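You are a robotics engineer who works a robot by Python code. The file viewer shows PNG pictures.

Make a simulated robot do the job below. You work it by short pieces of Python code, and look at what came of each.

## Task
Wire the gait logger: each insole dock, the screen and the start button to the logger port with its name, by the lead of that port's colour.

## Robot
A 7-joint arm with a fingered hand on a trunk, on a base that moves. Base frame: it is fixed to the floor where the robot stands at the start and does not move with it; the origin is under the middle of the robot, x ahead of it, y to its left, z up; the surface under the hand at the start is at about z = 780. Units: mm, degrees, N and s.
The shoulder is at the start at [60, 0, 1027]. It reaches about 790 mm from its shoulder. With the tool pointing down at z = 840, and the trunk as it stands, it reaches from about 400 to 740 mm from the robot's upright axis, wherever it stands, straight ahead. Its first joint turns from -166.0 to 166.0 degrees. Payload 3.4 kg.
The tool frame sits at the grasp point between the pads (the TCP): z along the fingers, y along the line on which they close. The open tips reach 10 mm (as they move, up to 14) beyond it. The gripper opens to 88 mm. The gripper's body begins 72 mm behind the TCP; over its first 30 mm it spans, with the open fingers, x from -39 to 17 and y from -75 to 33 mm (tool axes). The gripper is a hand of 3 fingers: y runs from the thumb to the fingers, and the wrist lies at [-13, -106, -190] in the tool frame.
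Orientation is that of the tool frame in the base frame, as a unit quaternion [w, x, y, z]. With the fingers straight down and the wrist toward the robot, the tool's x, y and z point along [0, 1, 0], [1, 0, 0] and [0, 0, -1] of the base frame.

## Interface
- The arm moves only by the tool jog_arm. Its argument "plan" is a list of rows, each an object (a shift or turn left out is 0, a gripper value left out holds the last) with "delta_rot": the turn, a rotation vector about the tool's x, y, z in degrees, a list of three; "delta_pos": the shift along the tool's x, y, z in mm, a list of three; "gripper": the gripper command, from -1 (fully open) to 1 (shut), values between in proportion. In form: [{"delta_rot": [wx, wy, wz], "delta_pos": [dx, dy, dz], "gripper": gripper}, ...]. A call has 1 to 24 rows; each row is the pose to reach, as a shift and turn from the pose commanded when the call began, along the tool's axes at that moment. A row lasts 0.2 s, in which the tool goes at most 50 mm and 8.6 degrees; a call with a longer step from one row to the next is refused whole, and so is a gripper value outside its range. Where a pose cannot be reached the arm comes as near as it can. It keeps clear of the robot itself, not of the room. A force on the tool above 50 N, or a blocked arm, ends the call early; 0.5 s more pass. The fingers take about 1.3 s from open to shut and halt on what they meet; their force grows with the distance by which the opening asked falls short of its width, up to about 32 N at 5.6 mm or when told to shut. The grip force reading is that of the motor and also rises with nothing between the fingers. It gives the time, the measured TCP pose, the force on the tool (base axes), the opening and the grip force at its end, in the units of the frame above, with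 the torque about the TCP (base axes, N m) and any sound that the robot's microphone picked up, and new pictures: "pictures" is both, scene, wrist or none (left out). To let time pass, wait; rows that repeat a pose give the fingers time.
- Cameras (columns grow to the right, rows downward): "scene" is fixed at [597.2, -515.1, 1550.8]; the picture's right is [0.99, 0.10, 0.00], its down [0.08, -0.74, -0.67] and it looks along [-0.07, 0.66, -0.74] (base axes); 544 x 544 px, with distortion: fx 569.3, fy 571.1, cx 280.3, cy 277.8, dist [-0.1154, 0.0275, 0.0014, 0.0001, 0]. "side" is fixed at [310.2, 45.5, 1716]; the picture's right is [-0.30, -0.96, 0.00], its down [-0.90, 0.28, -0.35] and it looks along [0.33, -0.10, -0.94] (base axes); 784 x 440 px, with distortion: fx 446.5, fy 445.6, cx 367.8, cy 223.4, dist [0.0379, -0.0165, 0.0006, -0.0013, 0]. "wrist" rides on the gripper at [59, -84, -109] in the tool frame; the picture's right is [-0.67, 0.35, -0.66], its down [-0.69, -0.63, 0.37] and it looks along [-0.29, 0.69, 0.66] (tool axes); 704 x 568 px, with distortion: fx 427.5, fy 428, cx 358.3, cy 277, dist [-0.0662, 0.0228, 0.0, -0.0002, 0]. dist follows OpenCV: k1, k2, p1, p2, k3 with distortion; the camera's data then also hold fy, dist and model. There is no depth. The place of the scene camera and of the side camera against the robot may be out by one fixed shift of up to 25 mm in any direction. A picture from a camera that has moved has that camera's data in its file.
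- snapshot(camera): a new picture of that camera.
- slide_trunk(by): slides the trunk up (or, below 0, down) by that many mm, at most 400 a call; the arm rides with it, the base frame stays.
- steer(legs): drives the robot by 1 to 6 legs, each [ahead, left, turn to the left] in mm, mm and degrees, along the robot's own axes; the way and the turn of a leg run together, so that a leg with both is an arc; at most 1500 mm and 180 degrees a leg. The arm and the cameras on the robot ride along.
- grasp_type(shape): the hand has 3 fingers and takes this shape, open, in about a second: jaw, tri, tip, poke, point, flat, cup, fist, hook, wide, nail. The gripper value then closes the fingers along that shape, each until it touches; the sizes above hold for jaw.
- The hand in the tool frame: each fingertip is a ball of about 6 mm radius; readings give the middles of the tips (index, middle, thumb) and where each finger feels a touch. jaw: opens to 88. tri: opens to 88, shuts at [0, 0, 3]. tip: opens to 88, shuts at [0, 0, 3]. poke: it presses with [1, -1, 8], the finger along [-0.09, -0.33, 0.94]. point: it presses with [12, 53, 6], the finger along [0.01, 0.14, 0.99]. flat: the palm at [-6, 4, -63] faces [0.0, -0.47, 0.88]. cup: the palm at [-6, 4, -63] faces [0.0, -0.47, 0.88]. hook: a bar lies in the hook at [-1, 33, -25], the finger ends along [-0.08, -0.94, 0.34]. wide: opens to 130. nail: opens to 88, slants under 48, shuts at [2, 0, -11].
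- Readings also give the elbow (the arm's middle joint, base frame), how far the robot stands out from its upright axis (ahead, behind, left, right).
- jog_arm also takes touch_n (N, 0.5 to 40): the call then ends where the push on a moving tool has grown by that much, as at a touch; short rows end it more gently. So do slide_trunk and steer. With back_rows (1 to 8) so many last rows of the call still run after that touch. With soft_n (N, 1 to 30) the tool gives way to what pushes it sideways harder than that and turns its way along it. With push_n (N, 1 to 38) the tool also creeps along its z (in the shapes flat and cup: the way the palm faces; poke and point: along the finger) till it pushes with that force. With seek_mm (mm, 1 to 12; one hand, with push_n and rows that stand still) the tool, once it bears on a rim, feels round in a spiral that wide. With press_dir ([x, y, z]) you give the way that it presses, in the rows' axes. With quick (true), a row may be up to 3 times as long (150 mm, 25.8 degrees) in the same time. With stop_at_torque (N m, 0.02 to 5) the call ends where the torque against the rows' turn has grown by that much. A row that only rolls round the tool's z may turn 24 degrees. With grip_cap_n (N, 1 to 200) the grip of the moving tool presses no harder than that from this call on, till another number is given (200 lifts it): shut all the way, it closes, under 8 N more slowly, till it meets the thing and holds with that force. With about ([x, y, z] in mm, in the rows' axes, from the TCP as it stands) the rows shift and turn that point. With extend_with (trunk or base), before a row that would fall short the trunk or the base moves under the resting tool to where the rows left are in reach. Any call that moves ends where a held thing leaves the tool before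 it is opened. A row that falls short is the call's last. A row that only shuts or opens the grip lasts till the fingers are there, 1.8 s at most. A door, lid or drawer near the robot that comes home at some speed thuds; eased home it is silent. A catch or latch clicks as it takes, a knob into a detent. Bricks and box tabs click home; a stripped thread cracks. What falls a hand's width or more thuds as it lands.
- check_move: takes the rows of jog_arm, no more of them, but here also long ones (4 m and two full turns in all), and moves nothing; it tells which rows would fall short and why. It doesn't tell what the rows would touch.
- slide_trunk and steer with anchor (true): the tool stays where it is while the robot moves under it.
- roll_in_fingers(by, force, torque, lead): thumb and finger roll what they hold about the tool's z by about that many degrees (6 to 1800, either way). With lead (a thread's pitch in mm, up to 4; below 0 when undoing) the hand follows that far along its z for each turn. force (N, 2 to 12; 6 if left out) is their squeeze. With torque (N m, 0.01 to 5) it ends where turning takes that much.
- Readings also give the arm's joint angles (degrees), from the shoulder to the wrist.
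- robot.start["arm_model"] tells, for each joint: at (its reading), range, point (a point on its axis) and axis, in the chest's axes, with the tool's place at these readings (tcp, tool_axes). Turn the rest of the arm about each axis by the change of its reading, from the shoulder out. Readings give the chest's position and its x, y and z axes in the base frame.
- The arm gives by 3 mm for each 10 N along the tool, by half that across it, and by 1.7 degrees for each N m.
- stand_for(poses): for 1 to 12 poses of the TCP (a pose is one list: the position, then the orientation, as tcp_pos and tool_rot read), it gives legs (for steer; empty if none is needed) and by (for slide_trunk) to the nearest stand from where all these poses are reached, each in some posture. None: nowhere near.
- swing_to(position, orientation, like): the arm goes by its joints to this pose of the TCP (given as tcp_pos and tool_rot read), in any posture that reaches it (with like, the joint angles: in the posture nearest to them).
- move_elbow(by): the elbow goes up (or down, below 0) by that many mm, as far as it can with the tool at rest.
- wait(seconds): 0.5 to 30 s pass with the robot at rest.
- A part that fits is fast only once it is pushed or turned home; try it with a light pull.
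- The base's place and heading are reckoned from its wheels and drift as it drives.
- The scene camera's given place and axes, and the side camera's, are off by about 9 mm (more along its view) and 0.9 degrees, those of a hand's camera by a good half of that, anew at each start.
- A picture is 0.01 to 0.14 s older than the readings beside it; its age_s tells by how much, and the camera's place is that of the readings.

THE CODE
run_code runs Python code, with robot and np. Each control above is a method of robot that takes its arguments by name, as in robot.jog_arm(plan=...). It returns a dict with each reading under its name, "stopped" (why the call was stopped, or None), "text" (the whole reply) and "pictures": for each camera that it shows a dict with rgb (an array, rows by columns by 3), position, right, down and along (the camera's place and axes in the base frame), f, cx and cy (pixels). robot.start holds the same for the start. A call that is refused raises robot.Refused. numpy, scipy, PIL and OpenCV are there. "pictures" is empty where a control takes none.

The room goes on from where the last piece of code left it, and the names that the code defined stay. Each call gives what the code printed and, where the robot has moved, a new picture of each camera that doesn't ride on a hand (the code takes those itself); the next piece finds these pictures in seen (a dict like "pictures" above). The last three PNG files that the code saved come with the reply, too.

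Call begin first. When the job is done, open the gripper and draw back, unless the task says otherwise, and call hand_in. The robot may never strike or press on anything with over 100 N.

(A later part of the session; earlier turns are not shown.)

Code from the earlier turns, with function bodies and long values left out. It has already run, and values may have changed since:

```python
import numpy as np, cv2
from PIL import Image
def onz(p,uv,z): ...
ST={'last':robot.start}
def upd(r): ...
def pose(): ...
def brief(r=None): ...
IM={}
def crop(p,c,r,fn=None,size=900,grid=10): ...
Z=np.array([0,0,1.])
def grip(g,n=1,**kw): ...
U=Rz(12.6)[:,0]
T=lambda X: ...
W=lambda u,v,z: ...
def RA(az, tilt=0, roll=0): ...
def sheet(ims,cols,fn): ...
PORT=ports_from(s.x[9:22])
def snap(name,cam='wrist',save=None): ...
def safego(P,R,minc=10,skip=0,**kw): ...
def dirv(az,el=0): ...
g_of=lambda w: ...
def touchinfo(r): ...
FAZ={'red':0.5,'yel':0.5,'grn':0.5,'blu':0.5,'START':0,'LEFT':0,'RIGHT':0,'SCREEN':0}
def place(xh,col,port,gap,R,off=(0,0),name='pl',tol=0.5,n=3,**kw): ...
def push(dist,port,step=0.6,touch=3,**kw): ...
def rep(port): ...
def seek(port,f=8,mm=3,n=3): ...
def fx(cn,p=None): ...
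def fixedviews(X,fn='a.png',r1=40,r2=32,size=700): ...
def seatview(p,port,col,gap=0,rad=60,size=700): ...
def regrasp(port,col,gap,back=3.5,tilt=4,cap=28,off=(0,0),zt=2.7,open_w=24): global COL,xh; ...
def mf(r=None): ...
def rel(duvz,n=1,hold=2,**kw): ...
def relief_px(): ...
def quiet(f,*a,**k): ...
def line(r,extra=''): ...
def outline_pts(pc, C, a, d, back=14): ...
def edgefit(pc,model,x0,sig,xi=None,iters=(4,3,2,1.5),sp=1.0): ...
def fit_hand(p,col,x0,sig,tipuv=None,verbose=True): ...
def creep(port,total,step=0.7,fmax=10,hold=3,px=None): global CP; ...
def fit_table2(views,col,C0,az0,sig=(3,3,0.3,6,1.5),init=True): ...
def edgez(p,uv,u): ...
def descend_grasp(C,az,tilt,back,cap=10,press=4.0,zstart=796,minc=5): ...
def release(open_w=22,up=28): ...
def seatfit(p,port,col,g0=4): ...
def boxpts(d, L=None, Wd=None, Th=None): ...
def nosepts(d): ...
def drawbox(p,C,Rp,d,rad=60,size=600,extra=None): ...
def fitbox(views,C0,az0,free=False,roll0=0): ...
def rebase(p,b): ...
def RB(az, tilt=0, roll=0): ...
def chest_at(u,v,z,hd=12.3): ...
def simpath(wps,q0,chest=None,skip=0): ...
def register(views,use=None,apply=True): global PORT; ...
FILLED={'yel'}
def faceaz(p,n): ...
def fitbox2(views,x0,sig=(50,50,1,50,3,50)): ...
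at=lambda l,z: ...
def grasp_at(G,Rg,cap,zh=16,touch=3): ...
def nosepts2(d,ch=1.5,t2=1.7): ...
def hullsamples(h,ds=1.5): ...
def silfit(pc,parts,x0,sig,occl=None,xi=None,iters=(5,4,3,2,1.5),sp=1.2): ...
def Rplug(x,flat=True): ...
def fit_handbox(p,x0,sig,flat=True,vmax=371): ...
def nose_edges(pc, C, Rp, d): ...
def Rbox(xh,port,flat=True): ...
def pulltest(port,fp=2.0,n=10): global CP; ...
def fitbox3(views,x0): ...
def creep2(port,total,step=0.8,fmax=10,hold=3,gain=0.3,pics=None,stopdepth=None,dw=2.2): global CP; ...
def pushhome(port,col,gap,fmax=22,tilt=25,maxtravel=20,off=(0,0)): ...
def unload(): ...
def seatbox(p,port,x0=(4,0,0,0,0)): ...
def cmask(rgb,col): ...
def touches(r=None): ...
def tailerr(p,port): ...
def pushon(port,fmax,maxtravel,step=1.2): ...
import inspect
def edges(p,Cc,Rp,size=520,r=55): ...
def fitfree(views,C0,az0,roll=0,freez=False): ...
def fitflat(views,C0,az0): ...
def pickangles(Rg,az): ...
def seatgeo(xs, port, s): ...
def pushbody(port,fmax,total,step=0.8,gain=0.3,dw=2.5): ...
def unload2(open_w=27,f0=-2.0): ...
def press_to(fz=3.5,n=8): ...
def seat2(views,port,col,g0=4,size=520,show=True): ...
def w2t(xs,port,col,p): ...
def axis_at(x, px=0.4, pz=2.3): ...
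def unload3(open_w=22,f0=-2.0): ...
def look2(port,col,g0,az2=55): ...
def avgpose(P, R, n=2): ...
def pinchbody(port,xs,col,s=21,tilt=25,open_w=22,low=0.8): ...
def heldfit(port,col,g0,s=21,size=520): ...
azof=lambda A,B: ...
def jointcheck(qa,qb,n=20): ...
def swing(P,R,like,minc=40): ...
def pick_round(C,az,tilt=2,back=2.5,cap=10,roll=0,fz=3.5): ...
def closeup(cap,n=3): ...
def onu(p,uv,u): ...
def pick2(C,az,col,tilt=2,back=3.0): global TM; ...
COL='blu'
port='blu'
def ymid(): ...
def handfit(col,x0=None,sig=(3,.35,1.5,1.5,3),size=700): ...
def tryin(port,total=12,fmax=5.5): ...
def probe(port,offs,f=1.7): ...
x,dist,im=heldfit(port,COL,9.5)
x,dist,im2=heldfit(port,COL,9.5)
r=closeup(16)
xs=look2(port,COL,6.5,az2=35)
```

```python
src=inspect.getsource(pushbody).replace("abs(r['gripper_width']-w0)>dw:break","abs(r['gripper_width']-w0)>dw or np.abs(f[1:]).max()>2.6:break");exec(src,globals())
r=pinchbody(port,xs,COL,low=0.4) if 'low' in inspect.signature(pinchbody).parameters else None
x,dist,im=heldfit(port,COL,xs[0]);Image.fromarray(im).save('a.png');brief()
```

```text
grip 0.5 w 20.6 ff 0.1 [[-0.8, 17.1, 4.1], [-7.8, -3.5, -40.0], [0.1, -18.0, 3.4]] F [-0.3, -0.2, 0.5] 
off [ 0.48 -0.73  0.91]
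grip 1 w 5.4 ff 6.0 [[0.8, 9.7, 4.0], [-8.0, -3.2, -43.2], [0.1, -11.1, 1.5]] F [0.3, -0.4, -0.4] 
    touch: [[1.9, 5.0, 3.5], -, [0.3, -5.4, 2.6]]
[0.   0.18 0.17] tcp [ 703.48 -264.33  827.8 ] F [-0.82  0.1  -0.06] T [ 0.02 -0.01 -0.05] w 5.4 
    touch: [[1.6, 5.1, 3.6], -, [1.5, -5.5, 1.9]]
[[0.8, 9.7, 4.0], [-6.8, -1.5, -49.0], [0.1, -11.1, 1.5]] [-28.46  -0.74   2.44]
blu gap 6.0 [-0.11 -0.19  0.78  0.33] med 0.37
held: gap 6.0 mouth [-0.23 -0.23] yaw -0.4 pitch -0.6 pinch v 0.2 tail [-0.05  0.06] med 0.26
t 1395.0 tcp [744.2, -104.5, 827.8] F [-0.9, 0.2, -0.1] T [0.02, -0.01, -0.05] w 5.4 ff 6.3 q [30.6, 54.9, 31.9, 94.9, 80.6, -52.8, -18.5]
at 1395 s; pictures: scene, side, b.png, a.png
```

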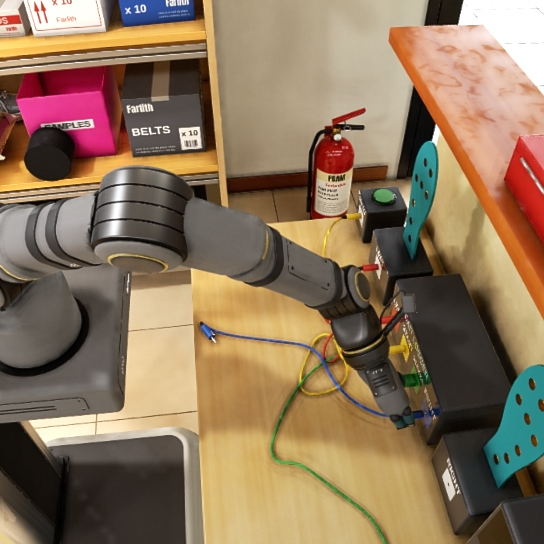

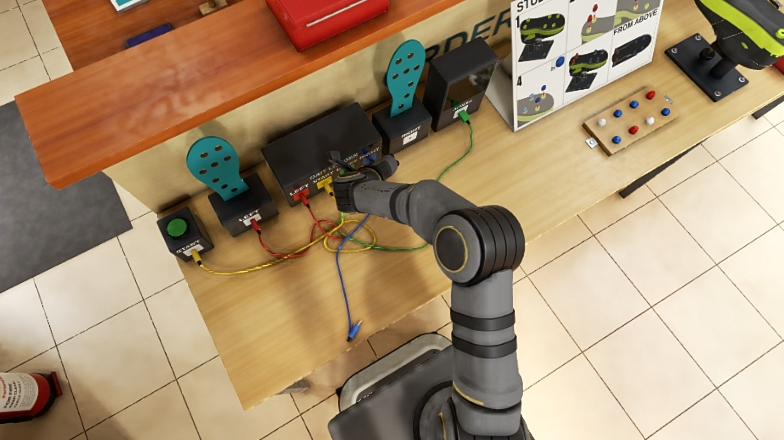

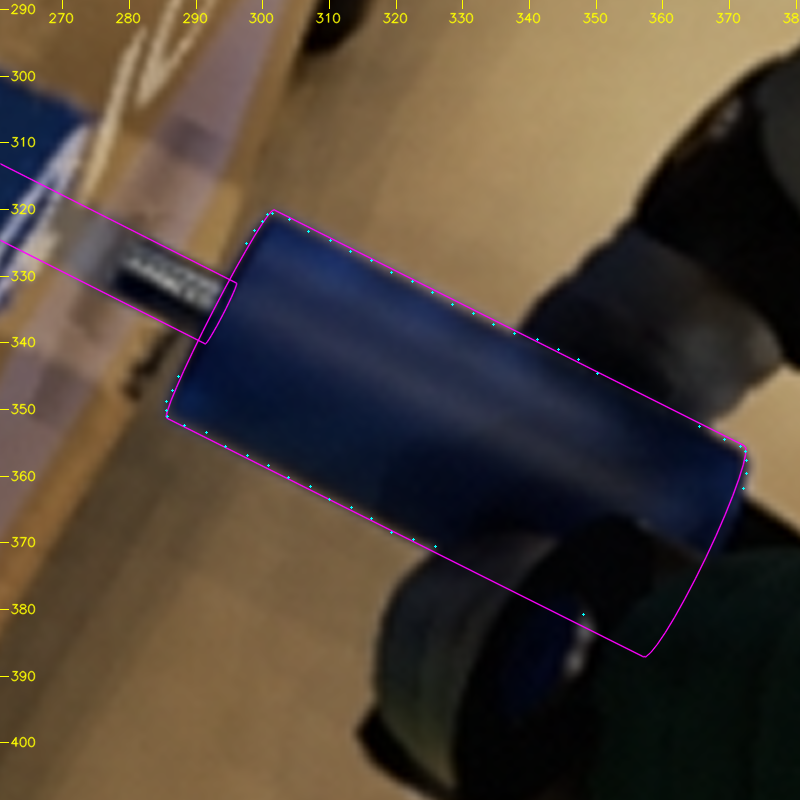

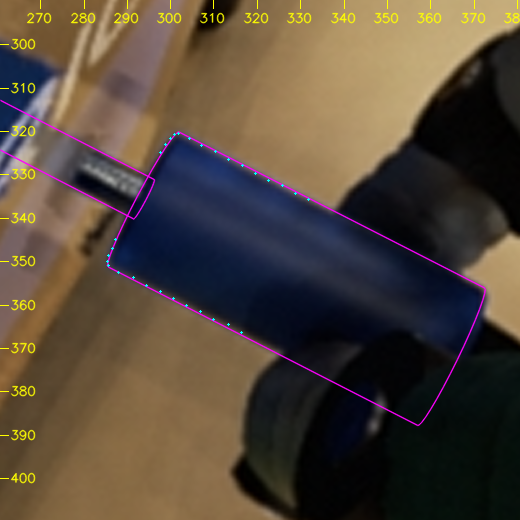

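```python
r=closeup(17)
if r['finger_force']>13: pushbody(port,14.5,17,step=1.0,dw=2.8)
```

```text
grip 1 w 4.6 ff 7.5 [[0.5, 8.1, 5.0], [-6.8, -1.5, -49.0], [0.7, -9.4, 2.5]] F [-0.9, -0.4, -0.5] 
grip 1 w 4.5 ff 7.8 [[0.5, 8.1, 5.0], [-7.4, -2.5, -50.1], [0.3, -11.4, 2.6]] F [-1.0, -0.4, 0.3] 
grip 1 w 4.5 ff 7.6 [[0.5, 8.1, 5.0], [-7.4, -2.5, -50.1], [0.3, -11.4, 2.6]] F [-0.3, -1.7, -0.1] 
grip 1 w 4.5 ff 8.0 [[0.5, 8.1, 5.0], [-7.4, -2.5, -50.1], [0.3, -11.4, 2.6]] F [0.1, -1.1, 0.0] 
    touch: [[1.6, 5.2, 2.9], -, [0.9, -7.1, 2.3]]
at 1398 s; pictures: scene, side
```

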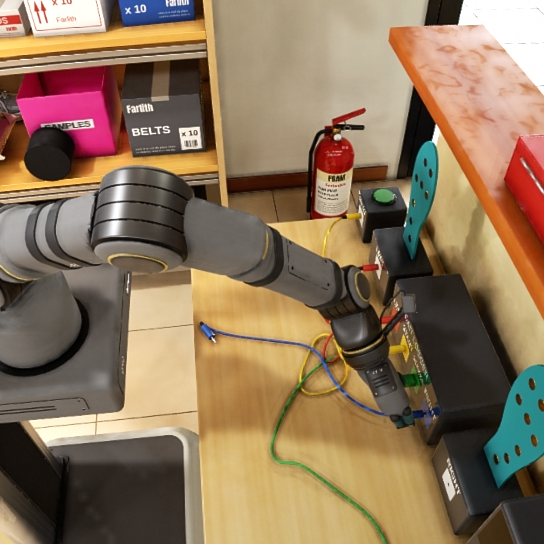

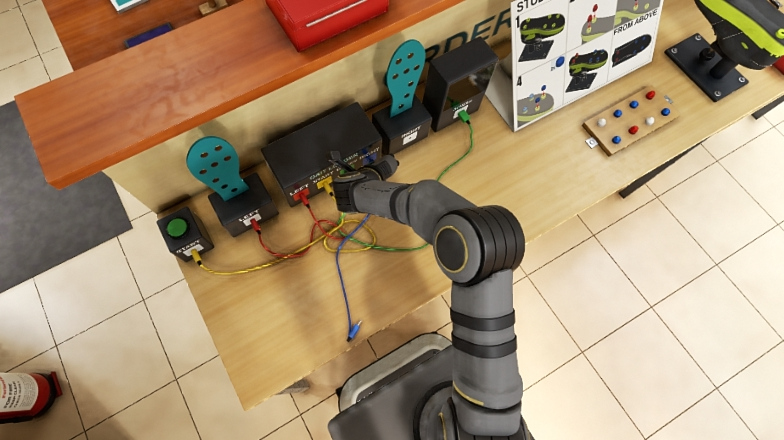

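```python
grip(g_of(18),n=2,grip_cap_n=17)
quiet(rel,(0,0,-0.4),n=1,hold=2)
r=closeup(17,n=1);print(r['text'][:900])
x,dist,im=heldfit(port,COL,6);Image.fromarray(im).save('a.png');print(T(np.array(r['tcp_pos'])-PORT[port]),mf())
```

```text
grip 0.59 w 17.2 ff 0.1 [[0.0, 14.5, 3.4], [-6.8, -4.5, -41.2], [-0.4, -16.4, 3.3]] F [1.0, 0.5, 0.3] 
grip 1 w 8.0 ff 8.1 [[1.3, 8.9, 3.8], [-7.5, -3.3, -45.0], [-0.1, -9.0, 1.7]] F [-1.2, 0.6, 0.2] 
grip 1 w 8.1 ff 7.9 [[1.3, 8.9, 3.8], [-6.8, -2.9, -49.6], [0.1, -10.5, 2.0]] F [-0.9, 0.2, 0.8] 
    touch: [[0.4, 6.2, 1.6], -, [0.7, -6.0, 1.3]]
time_s: 1402.6
tcp_pos: [744.3, -104.5, 827.8]
tool_rot: [-0.023, 0.97, 0.11, 0.216]
ft_force: [-0.9, 0.2, 0.8]
mean force: [-0.56, 0.07, 0.27]
torque: [0.01, 0.01, 0.02]
gripper_width: 8.1
finger_force: 7.9
shape: tip
fingertips: [[1.3, 8.9, 3.8], [-6.8, -2.9, -49.6], [0.1, -10.5, 2.0]]
touch: [[0.4, 6.2, 1.6], -, [0.7, -6.0, 1.3]]
joint angles: [30.6, 54.9, 31.9, 94.9, 80.6, -52.8, -18.5]
elbow: [429.0, -130.4, 1207.1]
joints allow a turn about the tool's z of: [270.0, -110.0]
trunk travel left (down, up): [-553.0, 37.0]
robot x, y, heading: [147.0, -88.7, 12.5]
stands out: [597.0, 275.0, 269.0, 279.0]
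chest position: [145.5, -88.1, 1079.2]
chest axes: [[0.9764, 0.2162, 0.0], [-0.2162, 0.9764, -0.0003], [-0.0001, 0.0003, 1.0]]
held: gap 6.3 mouth [-0.57 -0.16] yaw -0.6 pitch -3.2 pinch v 0.3 tail [-0.31  1.35] med 0.30
[-28.36  -0.77   2.44] [-0.53  0.19  0.27]
at 1403 s; pictures: scene, side, a.png
```

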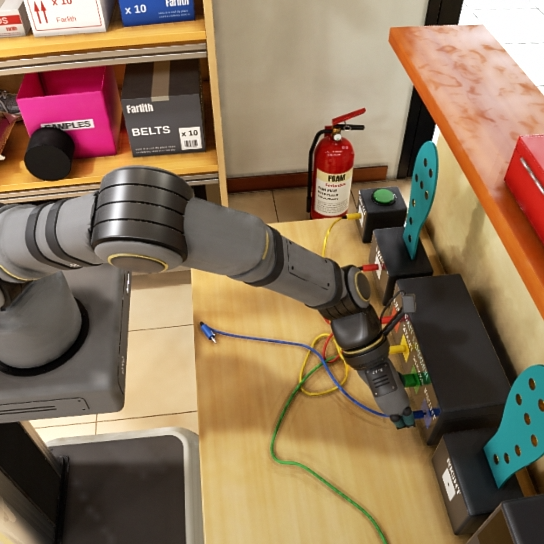

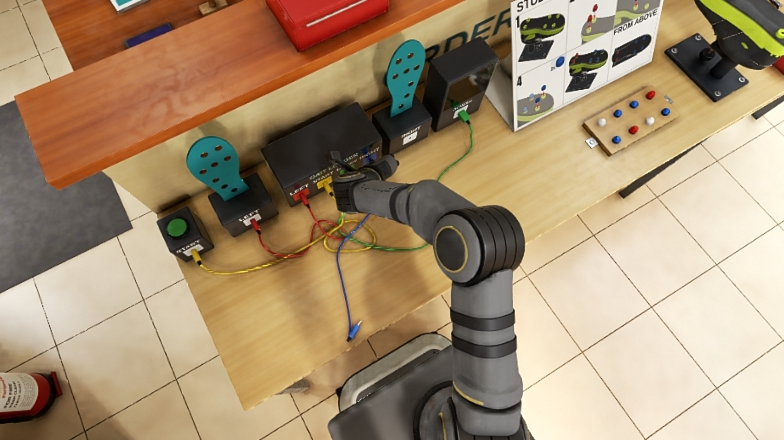

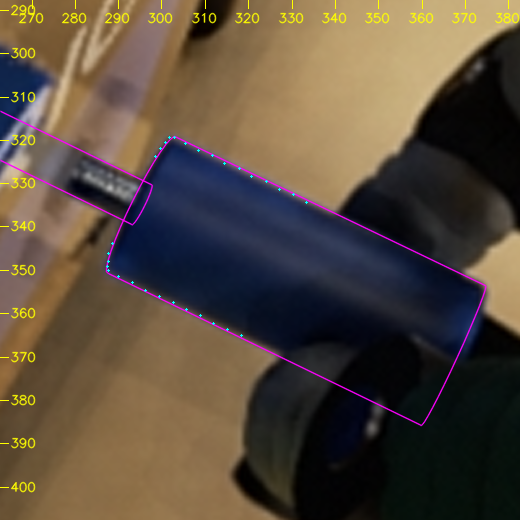

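```python
grip(g_of(24),n=2);rel((-6,0,28),n=4,hold=0)
safego(PORT[port]-U*48+Z*52,RA(FAZ[port],25),verbose=False,minc=3)
upd(robot.grasp_type(shape='jaw'));grip(-1,n=2,grip_cap_n=200);upd(robot.grasp_type(shape='tip'))
r=grip(1,grip_cap_n=17)
xs=np.array([6.0,-0.2,-0.15,0,-0.5])
r=pinchbody(port,xs,COL,low=0.6)
r=closeup(17,n=1)
x,dist,im=heldfit(port,COL,6);Image.fromarray(im).save('a.png');print(T(np.array(r['tcp_pos'])-PORT[port]),mf())
```

```text
grip 0.45 w 20.8 ff 0.1 [[-0.9, 17.9, 4.1], [-6.8, -2.3, -39.8], [-0.3, -18.4, 2.8]] F [0.0, 0.2, 0.4] 
[-6  0 28] tcp [ 699.37 -263.92  853.5 ] F [ 0.15 -0.24  0.7 ] T [-0.02 -0.01  0.  ] w 20.8 
grip -1 w 81.4 ff 0.0 [[4.3, 47.8, 3.1], [-8.5, 50.0, 3.1], [-0.2, -50.5, 0.1]] F [0.1, -0.3, -0.8] 
grip 1 w 0.0 ff 17.0 [[1.2, 2.2, 3.4], [-6.8, -2.9, -40.1], [-0.7, -4.7, 2.1]] F [0.1, 0.5, 0.1] 
grip 0.5 w 20.6 ff 0.1 [[0.0, 16.8, 3.0], [-7.4, -2.7, -38.8], [-0.6, -18.0, 2.7]] F [0.5, -0.1, 0.5] 
off [1.27 0.44 0.45]
grip 1 w 6.7 ff 6.2 [[0.8, 9.4, 4.0], [-6.7, -2.6, -44.8], [-0.6, -11.4, 1.4]] F [0.3, 0.4, -0.6] 
    touch: [[0.7, 5.6, 2.8], -, [-0.1, -5.8, 2.6]]
[ 0.    0.2  -0.09] tcp [ 704.65 -262.74  826.3 ] F [-0.13 -0.71 -0.3 ] T [-0.01  0.03 -0.03] w 6.8 
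    touch: [[1.0, 6.2, 2.7], -, [0.0, -6.0, 2.3]]
[[0.8, 9.4, 4.0], [-6.9, -2.6, -48.4], [-0.6, -11.4, 1.4]] [-27.29   0.84   0.94]
blu gap 5.1 [ 0.08 -0.39 -1.32  0.87] med 0.27
grip 1 w 6.7 ff 17.3 [[1.2, 8.5, 3.3], [-6.9, -2.6, -48.4], [0.0, -8.8, 2.1]] F [-0.5, 0.0, -0.2] 
    touch: [[0.7, 5.5, 3.7], -, [-0.6, -5.9, 1.3]]
held: gap 5.2 mouth [-0.19 -0.29] yaw -1.5 pitch -1.3 pinch v 0.7 tail [0.48 0.28] med 0.31
[-27.39   0.86   0.74] [-0.35 -0.58 -0.27]
at 1423 s; pictures: scene, side, b.png, a.png
```

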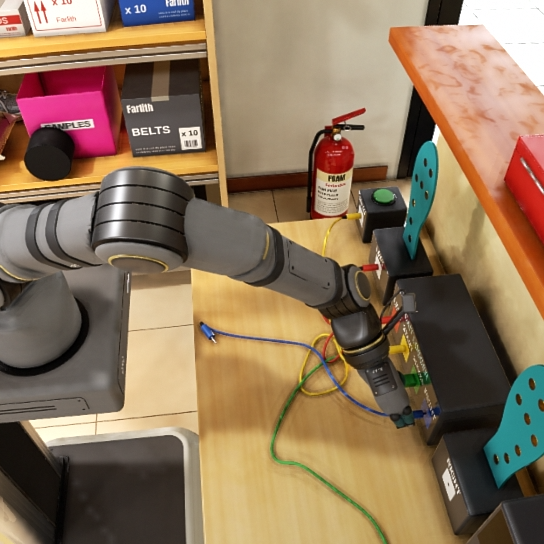

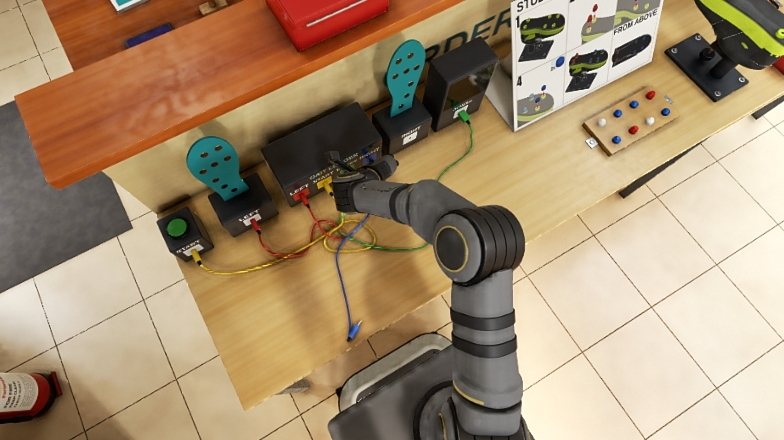

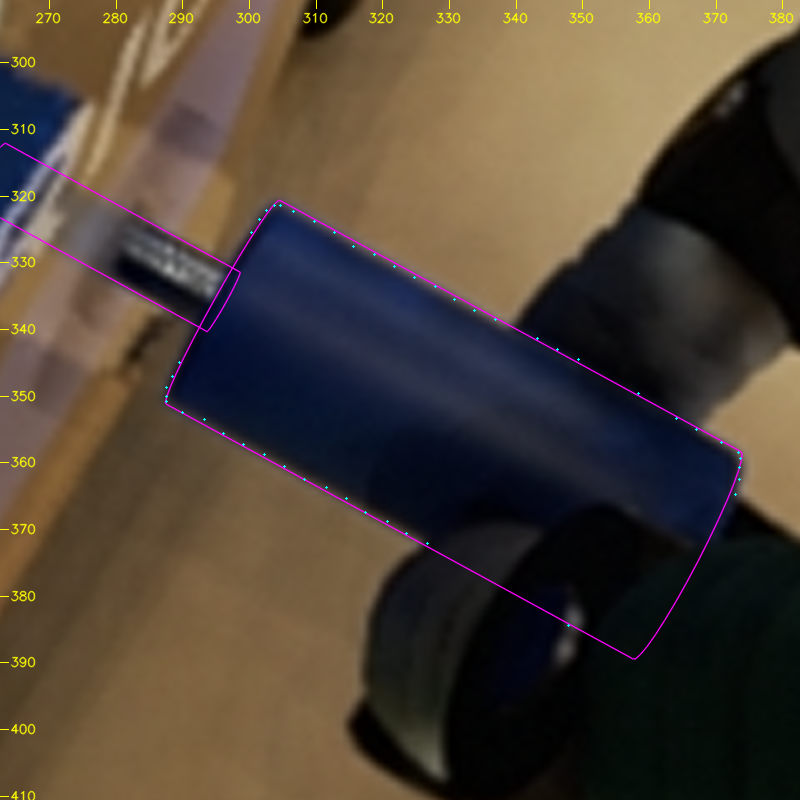

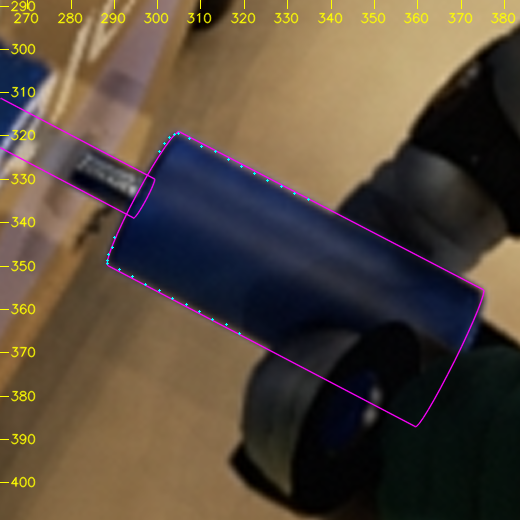

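```python
pushbody(port,14.8,17,step=1.0,dw=2.8)
```

```text
[-27.     0.61   0.93] F [-1.35 -0.4   0.24] 6.4 
[-26.97   0.14   1.44] F [-2.84 -0.96  0.07] 6.4 
[-27.02  -1.05   1.77] F [-4.66 -0.71 -0.35] 6.4 
[-26.94  -0.72   1.58] F [-5.92 -1.25 -0.23] 6.4 
[-25.54  -0.32   1.64] F [-7.79 -0.62  0.05] 6.4 
[-25.23  -1.28   1.35] F [-9.62 -0.96  0.06] 6.4 
[-25.21  -1.17   1.3 ] F [-9.76 -0.64 -0.38] 6.4 
[-23.79  -0.93   0.96] F [-11.78  -1.11   0.14] 6.4 
[-22.54  -0.36   0.68] F [-11.18  -0.53   0.41] 6.4 
[-22.34  -0.39   0.68] F [-9.14  0.4   0.02] 6.4 
[-21.28  -0.51   1.12] F [-10.43   0.05   0.37] 6.4 
[-21.06  -0.63   1.3 ] F [-11.62   0.4    0.23] 6.4 
[-20.04  -0.34   1.43] F [-13.27   0.51  -0.2 ] 6.4 
[-19.99  -0.16   1.63] F [-13.94   0.07   0.09] 6.4 
[-19.5    0.49   1.48] F [-15.89  -0.2   -0.01] 6.4 
    touch: [[1.3, 5.9, 3.4], -, [-0.1, -5.9, 2.5]]
at 1437 s; pictures: scene, side, a.png
```

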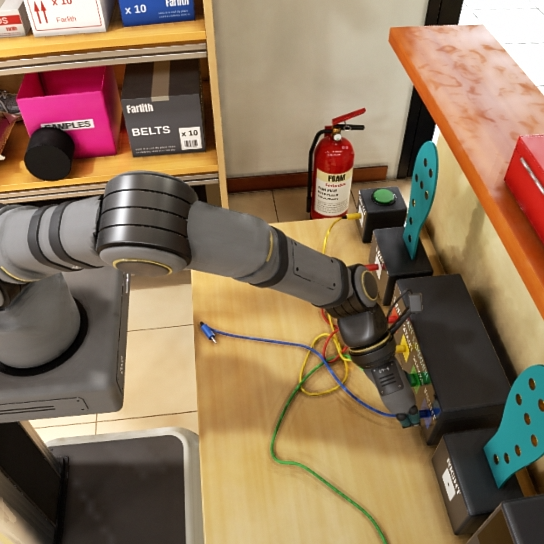

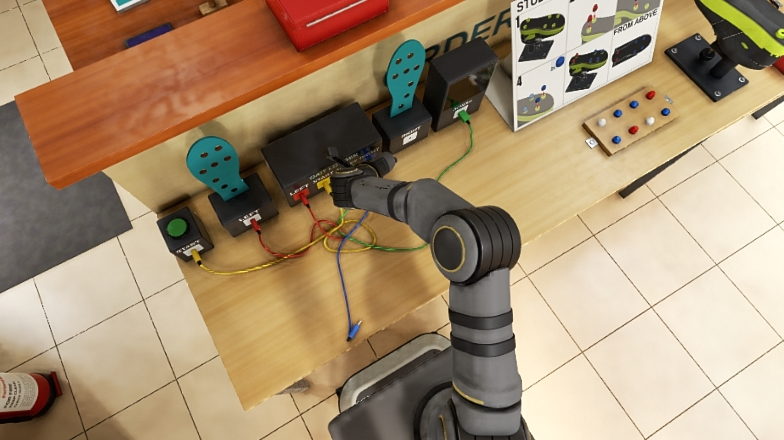

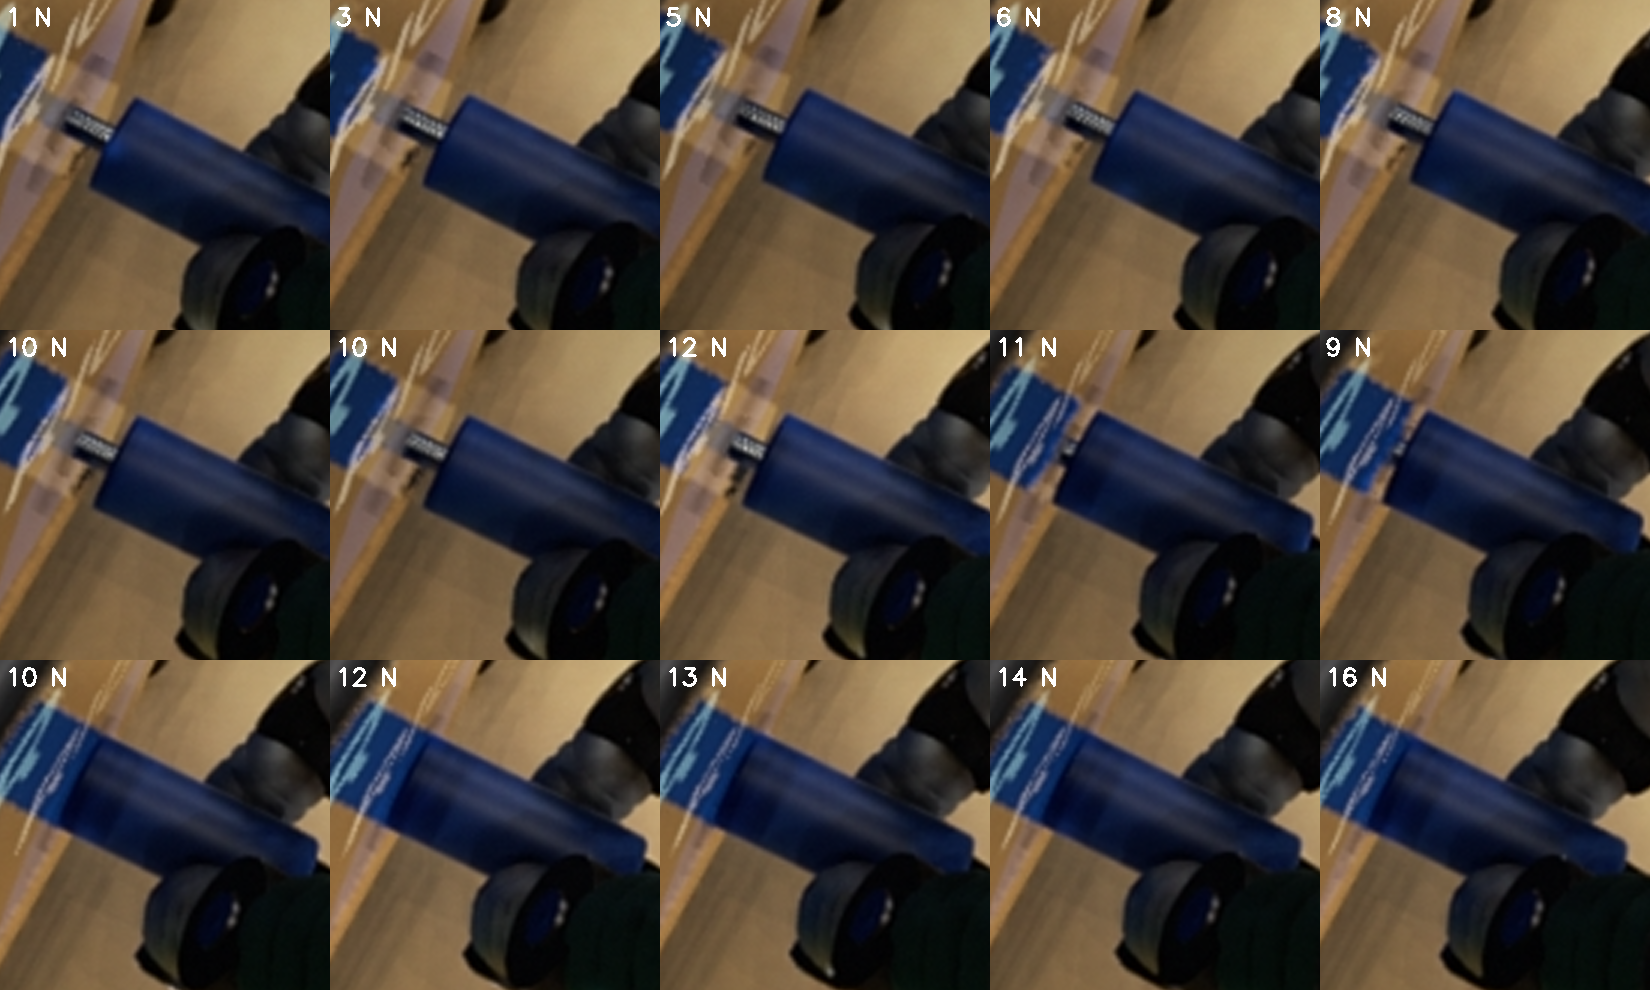

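```python
unload3();rel((-6,0,28),n=4,hold=0)
xs=look2(port,COL,0.5,az2=35);FILLED.add('blu')
import shutil;shutil.copy('a.png','c.png')
safego(W(590,-220,900),RA(0,10),verbose=False)
upd(robot.grasp_type(shape='jaw'));grip(g_of(22),n=2,grip_cap_n=7)
a=fx('scene');b2=onz(a,np.array([207.5,331.5]),786);b2t=onz(a,np.array([216.,341]),786);print(T(b2),azof(b2,b2t))
wps=[(W(500,-90,880),RA(-25,5)),(np.r_[b2[:2],850]-dirv(-50)*22,RA(-40,5))]
simpath([pose()]+wps,ST['last']['joint angles'])
for P,R in wps: r=safego(P,R,verbose=False);print(r['joint angles'])
p1=snap('v1',save='b.png')
safego(np.r_[b2[:2],825]-dirv(-50)*22,RA(-52,3),verbose=False);p2=snap('v2');brief()
C,az,ims=fit_table2([p1,p2],'blu',b2,-52,sig=(3,3,0.5,6,3));sheet([cv2.resize(i,(600,600)) for i in ims],2,'a.png');print(T(C),az)
```

```text
F [-1.45 -1.36 -0.06]
grip 0.5 w 24.1 ff 0.1 [[-0.4, 15.9, 3.6], [-7.1, -2.6, -39.9], [1.0, -17.2, 2.1]] F [0.2, 0.1, -0.1] 
[-6  0 28] tcp [ 703.04 -264.02  855.7 ] F [-0.29  0.07 -0.2 ] T [ 0.01 -0.01  0.03] w 24.4 
blu gap -0.5 mouth [ 0.2  -0.22] yaw -0.4 pitch -0.4 cost 1.9
grip 0.5 w 22.0 ff 0.0 [[5.1, 16.8, 3.9], [-8.9, 16.4, 3.4], [0.4, -17.3, 3.3]] F [0.3, 0.2, -0.8] 
[422.09 -51.07 786.  ] -57.937030802741155
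start [ 33.99  29.45  38.42 116.44 107.69 -58.56 -35.91] 0.0
[500. -90. 880.] [ 17.2   35.17  44.49 116.7  130.31 -78.35  -6.52] 0.0 (np.float64(89.2), 'table', 1) elbow z 1277
[407.95 -34.22 850.  ] [  9.5   37.64  47.   124.84 141.97 -73.98  17.62] 0.0 (np.float64(59.2), 'table', 1) elbow z 1270
[17.7, 35.9, 45.2, 116.8, 129.5, -78.4, -5.7]
[9.9, 38.5, 47.3, 124.3, 141.5, -74.5, 18.1]
t 1455.0 tcp [406.4, 56.4, 822.9] F [-0.1, -0.3, 0.5] T [-0.02, -0.02, -0.01] w 21.6 ff 0.1 q [11.1, 44.2, 43.7, 120.8, 144.3, -71.0, 22.1]  
   [424.83 -45.4  786.2 ] [-25.29  -1.37] n 41 med 0.49
   [424.55 -44.8  786.15] [-26.23  -1.51] n 37 med 0.55
[424.69 -45.1  786.18] -25.763818007230803
at 1455 s; pictures: scene, side, c.png, b.png, a.png
```

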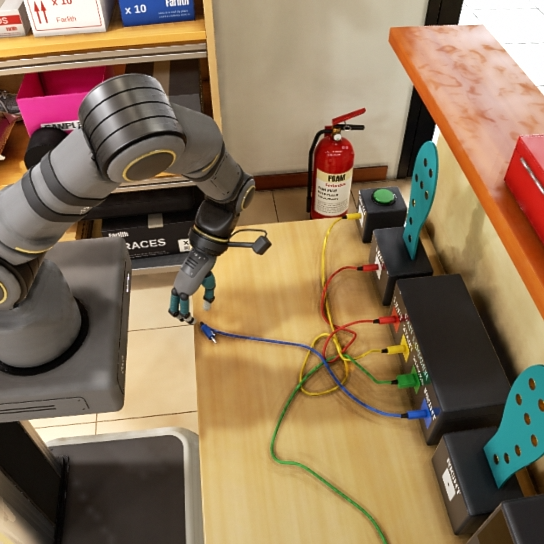

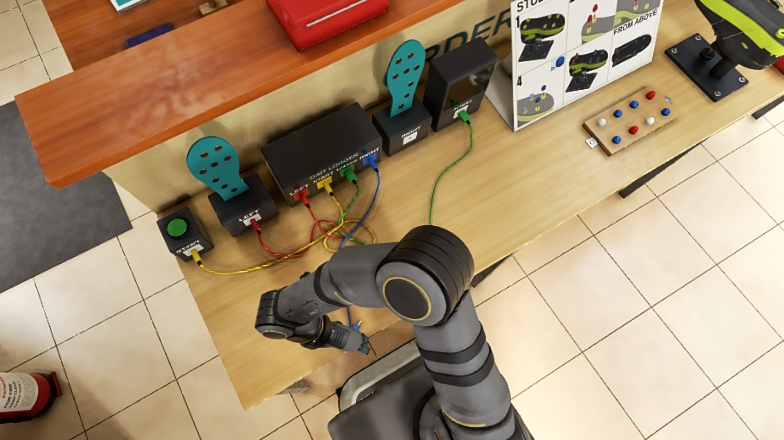

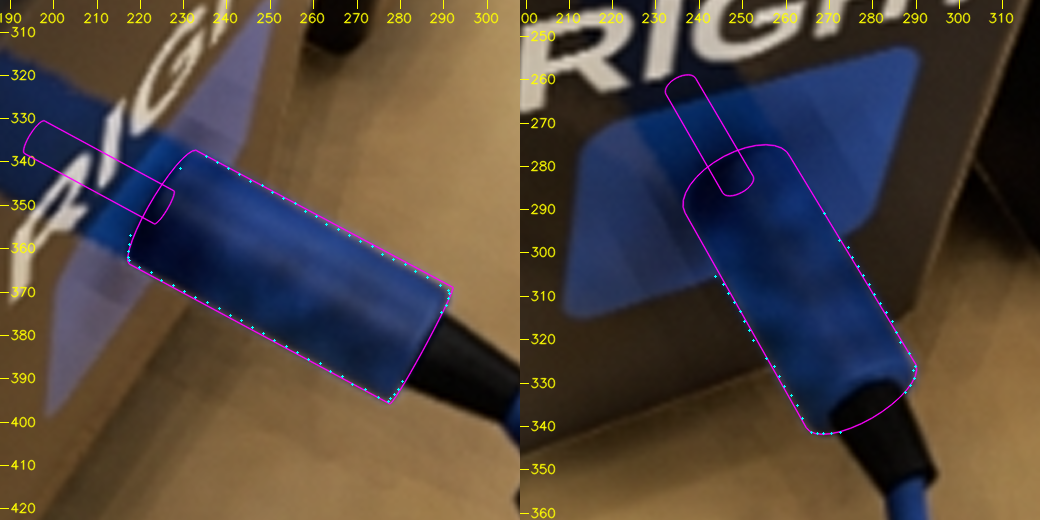

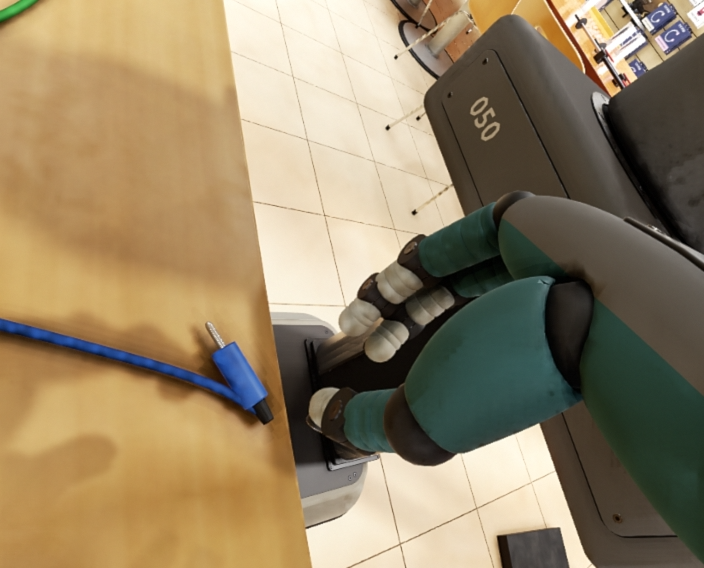

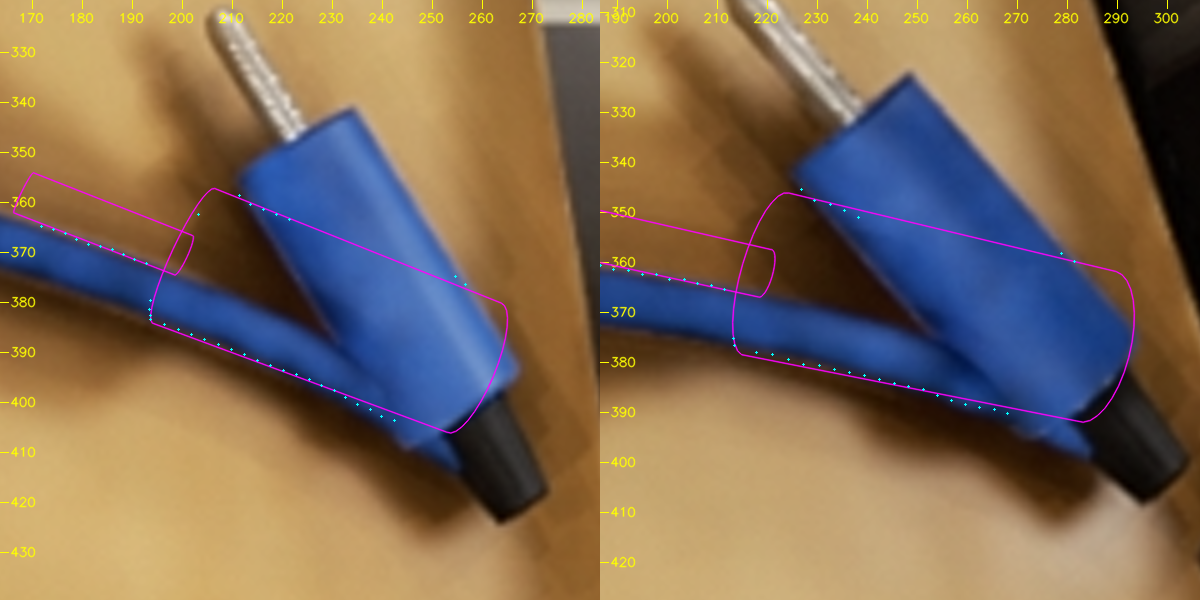

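```python
A_=onz(p2,np.array([236.,332.]),786.2);B_=onz(p2,np.array([283.,386.]),786.2);az0=azof(B_,A_);print(T(A_),T(B_),az0)
C,az,ims=fit_table2([p1,p2],'blu',(A_+B_)/2,az0,sig=(2,2,0.8,3,3),init=False);sheet([cv2.resize(i,(600,600)) for i in ims],2,'a.png');print(T(C),az)
loc=lambda X:np.round([(X-C)@dirv(az),(X-C)@dirv(az+90)],1)
for uv in[(190,371),(220,374),(245,379),(265,386)]:
    X=onz(p2,np.array(uv,float),783.5);print('cord',T(X),loc(X))
for uv in[(262,260),(272,335),(285,410),(300,510)]:
    X=onz(p1,np.array(uv,float),780);print('edge',T(X),loc(X))
```

```text
[427.26 -60.63 786.2 ] [414.57 -35.6  786.2 ] -63.11461026341986
   [420.44 -48.21 786.43] [-64.29  -1.8 ] n 68 med 0.25
   [420.73 -48.24 785.99] [-63.6   -0.61] n 65 med 0.22
[420.59 -48.23 786.21] -63.94255466963072
cord [447.32 -50.7  783.5 ] [14.  22.9]
cord [436.9  -46.94 783.5 ] [ 6.  15.2]
cord [427.86 -42.65 783.5 ] [-1.8  9. ]
cord [420.59 -37.88 783.5 ] [-9.3  4.5]
edge [ 396.76 -111.68  780.  ] [ 46.5 -49.3]
edge [397.47 -69.   780.  ] [  8.5 -29.9]
edge [396.7  -31.61 780.  ] [-25.4 -14.2]
edge [397.19  11.99 780.  ] [-64.4   5.4]
at 1455 s; pictures: a.png
```

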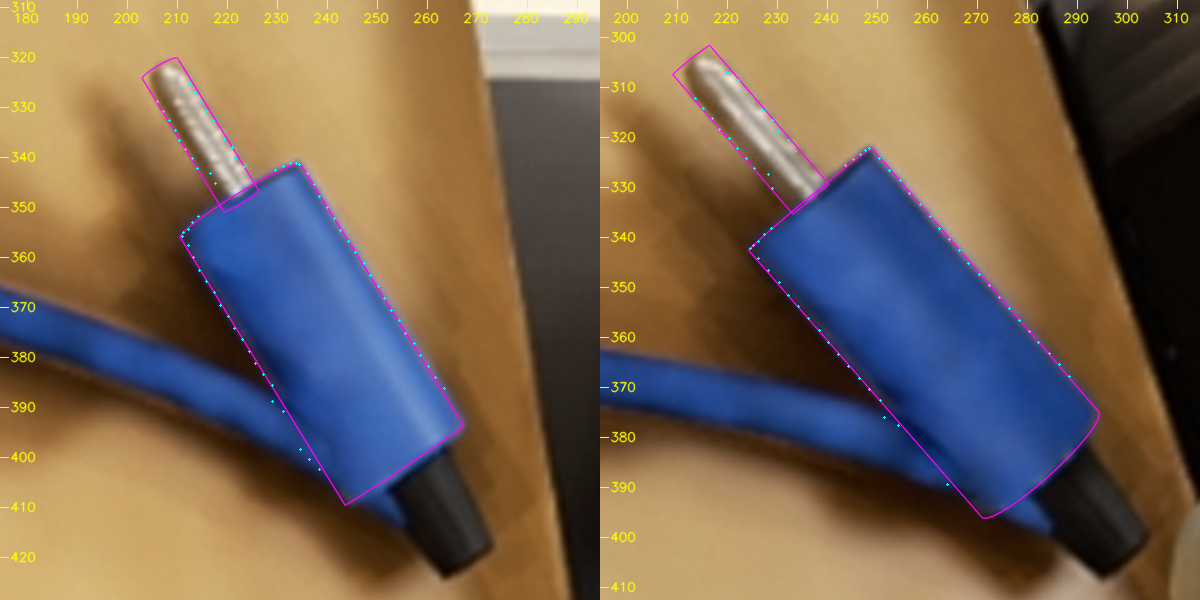

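```python
def closeup(cap,n=3):
    r=grip(1,grip_cap_n=cap)
    for i in range(n):
        if r['finger_force']>0.7*cap and sum(t is not None for t in touches(r))>=2:break
        if mf(r)[2]>3 and r['gripper_width']>11: quiet(rel,(0,0,0.6),n=1,hold=1)
        r=grip(1,n=3)
    touchinfo(r);return r
grip(g_of(26),n=2,grip_cap_n=7)
r=pick_round(C,az,tilt=2,back=3.2,roll=0,fz=2.3,cap=7)
TM=[];xh,im0=handfit(COL,[2.8,0,4,0,3],size=550);Image.fromarray(im0).save('a.png');crop(IM['h'],(330,350),110,'b.png',size=700,grid=0);
```

```text
grip 0.41 w 24.9 ff 0.0 [[4.5, 18.8, 3.8], [-8.6, 19.2, 3.2], [0.5, -19.8, 2.8]] F [-0.6, -0.2, 0.6] 
clear (np.float64(28.3), 'table', 3)
t 1456.9 tcp [419.6, 44.6, 813.5] F [0.2, 0.3, -0.9] T [0.0, 0.0, 0.02] w 24.9 ff 0.0 q [14.6, 46.6, 40.8, 117.2, 148.0, -70.2, 24.4]  
   err 3.1 mm 0.6 deg
xy err [-0.71  1.3   0.  ]
z 790.5 True
z 790.6 F [ 0.09 -1.03  3.59]
    touch: [-, [-11.9, 16.5, 9.8], -]
grip 1 w 7.7 ff 0.2 [[4.5, 9.7, 3.4], [-8.9, 10.0, 3.1], [-0.3, -14.4, 3.7]] F [-1.4, -0.3, 5.4] 
grip 1 w 2.9 ff 6.9 [[4.7, 6.5, 4.4], [-10.2, 7.8, 2.7], [-0.1, -11.6, 3.0]] F [-0.8, -0.2, 4.4] 
    touch: [[4.6, 4.8, 6.2], [-11.0, 3.7, 4.3], [1.1, -10.4, 6.4]]
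centre [ 2.74 -2.58  4.21] yaw,pitch [-0.01  4.05] tip [30.42 -2.58  6.16] n 49 med 0.22
w 2.9 [[4.6, 4.8, 6.2], [-11.0, 3.7, 4.3], [1.1, -10.4, 6.4]]
at 1466 s; pictures: scene, side, a.png, b.png
```

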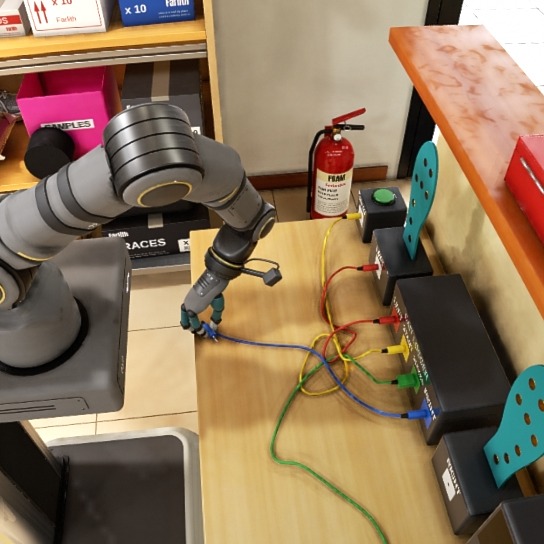

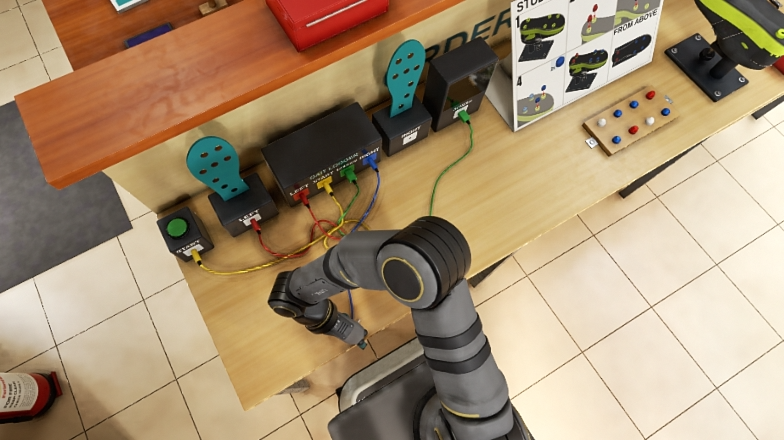

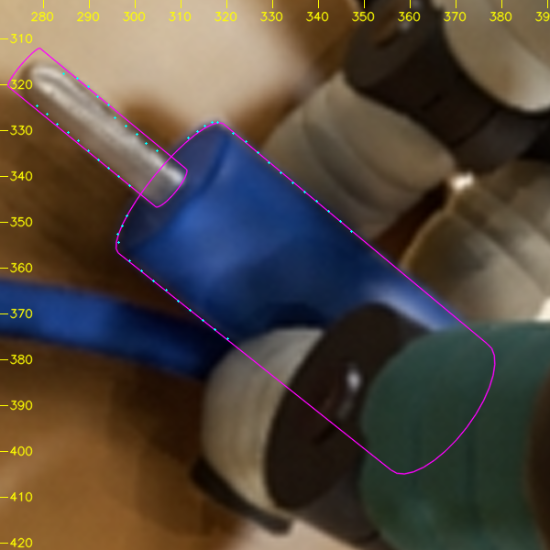

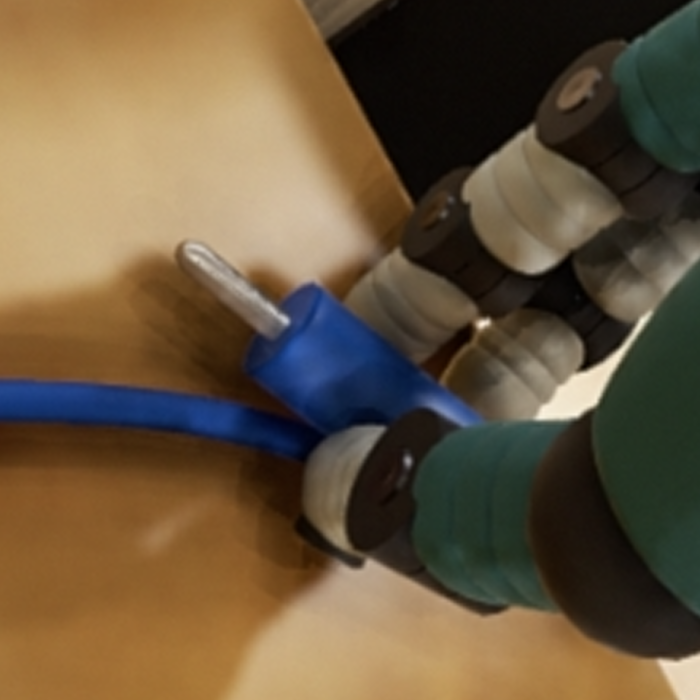

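```python
import inspect
port='RIGHT'
r=rel((0,0,8),n=2,hold=1)
r=rel((8,-4,20),n=4,hold=1)
x,im=handfit(COL,xh,(3,.2,1.5,1.0,3),550)
print(x)
Image.fromarray(im).save('a.png')
p=snap('w',save='b.png')
brief()
```

```text
[0 0 8] tcp [420.61 -45.04 796.5 ] F [ 0.38  0.32 -0.1 ] T [ 0.03 -0.01 -0.01] w 2.5 
    touch: [[5.7, 2.8, 4.8], [-9.9, 3.4, 4.1], [-0.2, -7.8, 4.2]]
[ 8 -4 20] tcp [428.2  -49.09 817.  ] F [-0.14 -1.1   0.2 ] T [ 0.02  0.03 -0.01] w 2.5 
    touch: [[4.5, 3.8, 4.8], [-10.5, 4.0, 3.9], [0.1, -8.4, 4.0]]
centre [ 2.54 -2.46  5.09] yaw,pitch [-0.29  6.78] tip [30.1  -2.6   8.36] n 51 med 0.23
w 2.5 [[4.5, 3.8, 4.8], [-10.5, 4.0, 3.9], [0.1, -8.4, 4.0]]
[ 2.54 -2.46  5.09 -0.29  6.78]
t 1468.7 tcp [428.6, 45.5, 817.0] F [0.1, -1.1, 0.2] T [0.01, 0.03, -0.01] w 2.5 ff 7.2 q [15.3, 46.6, 40.9, 116.0, 147.9, -71.0, 22.8]
at 1469 s; pictures: scene, side, a.png, b.png
```

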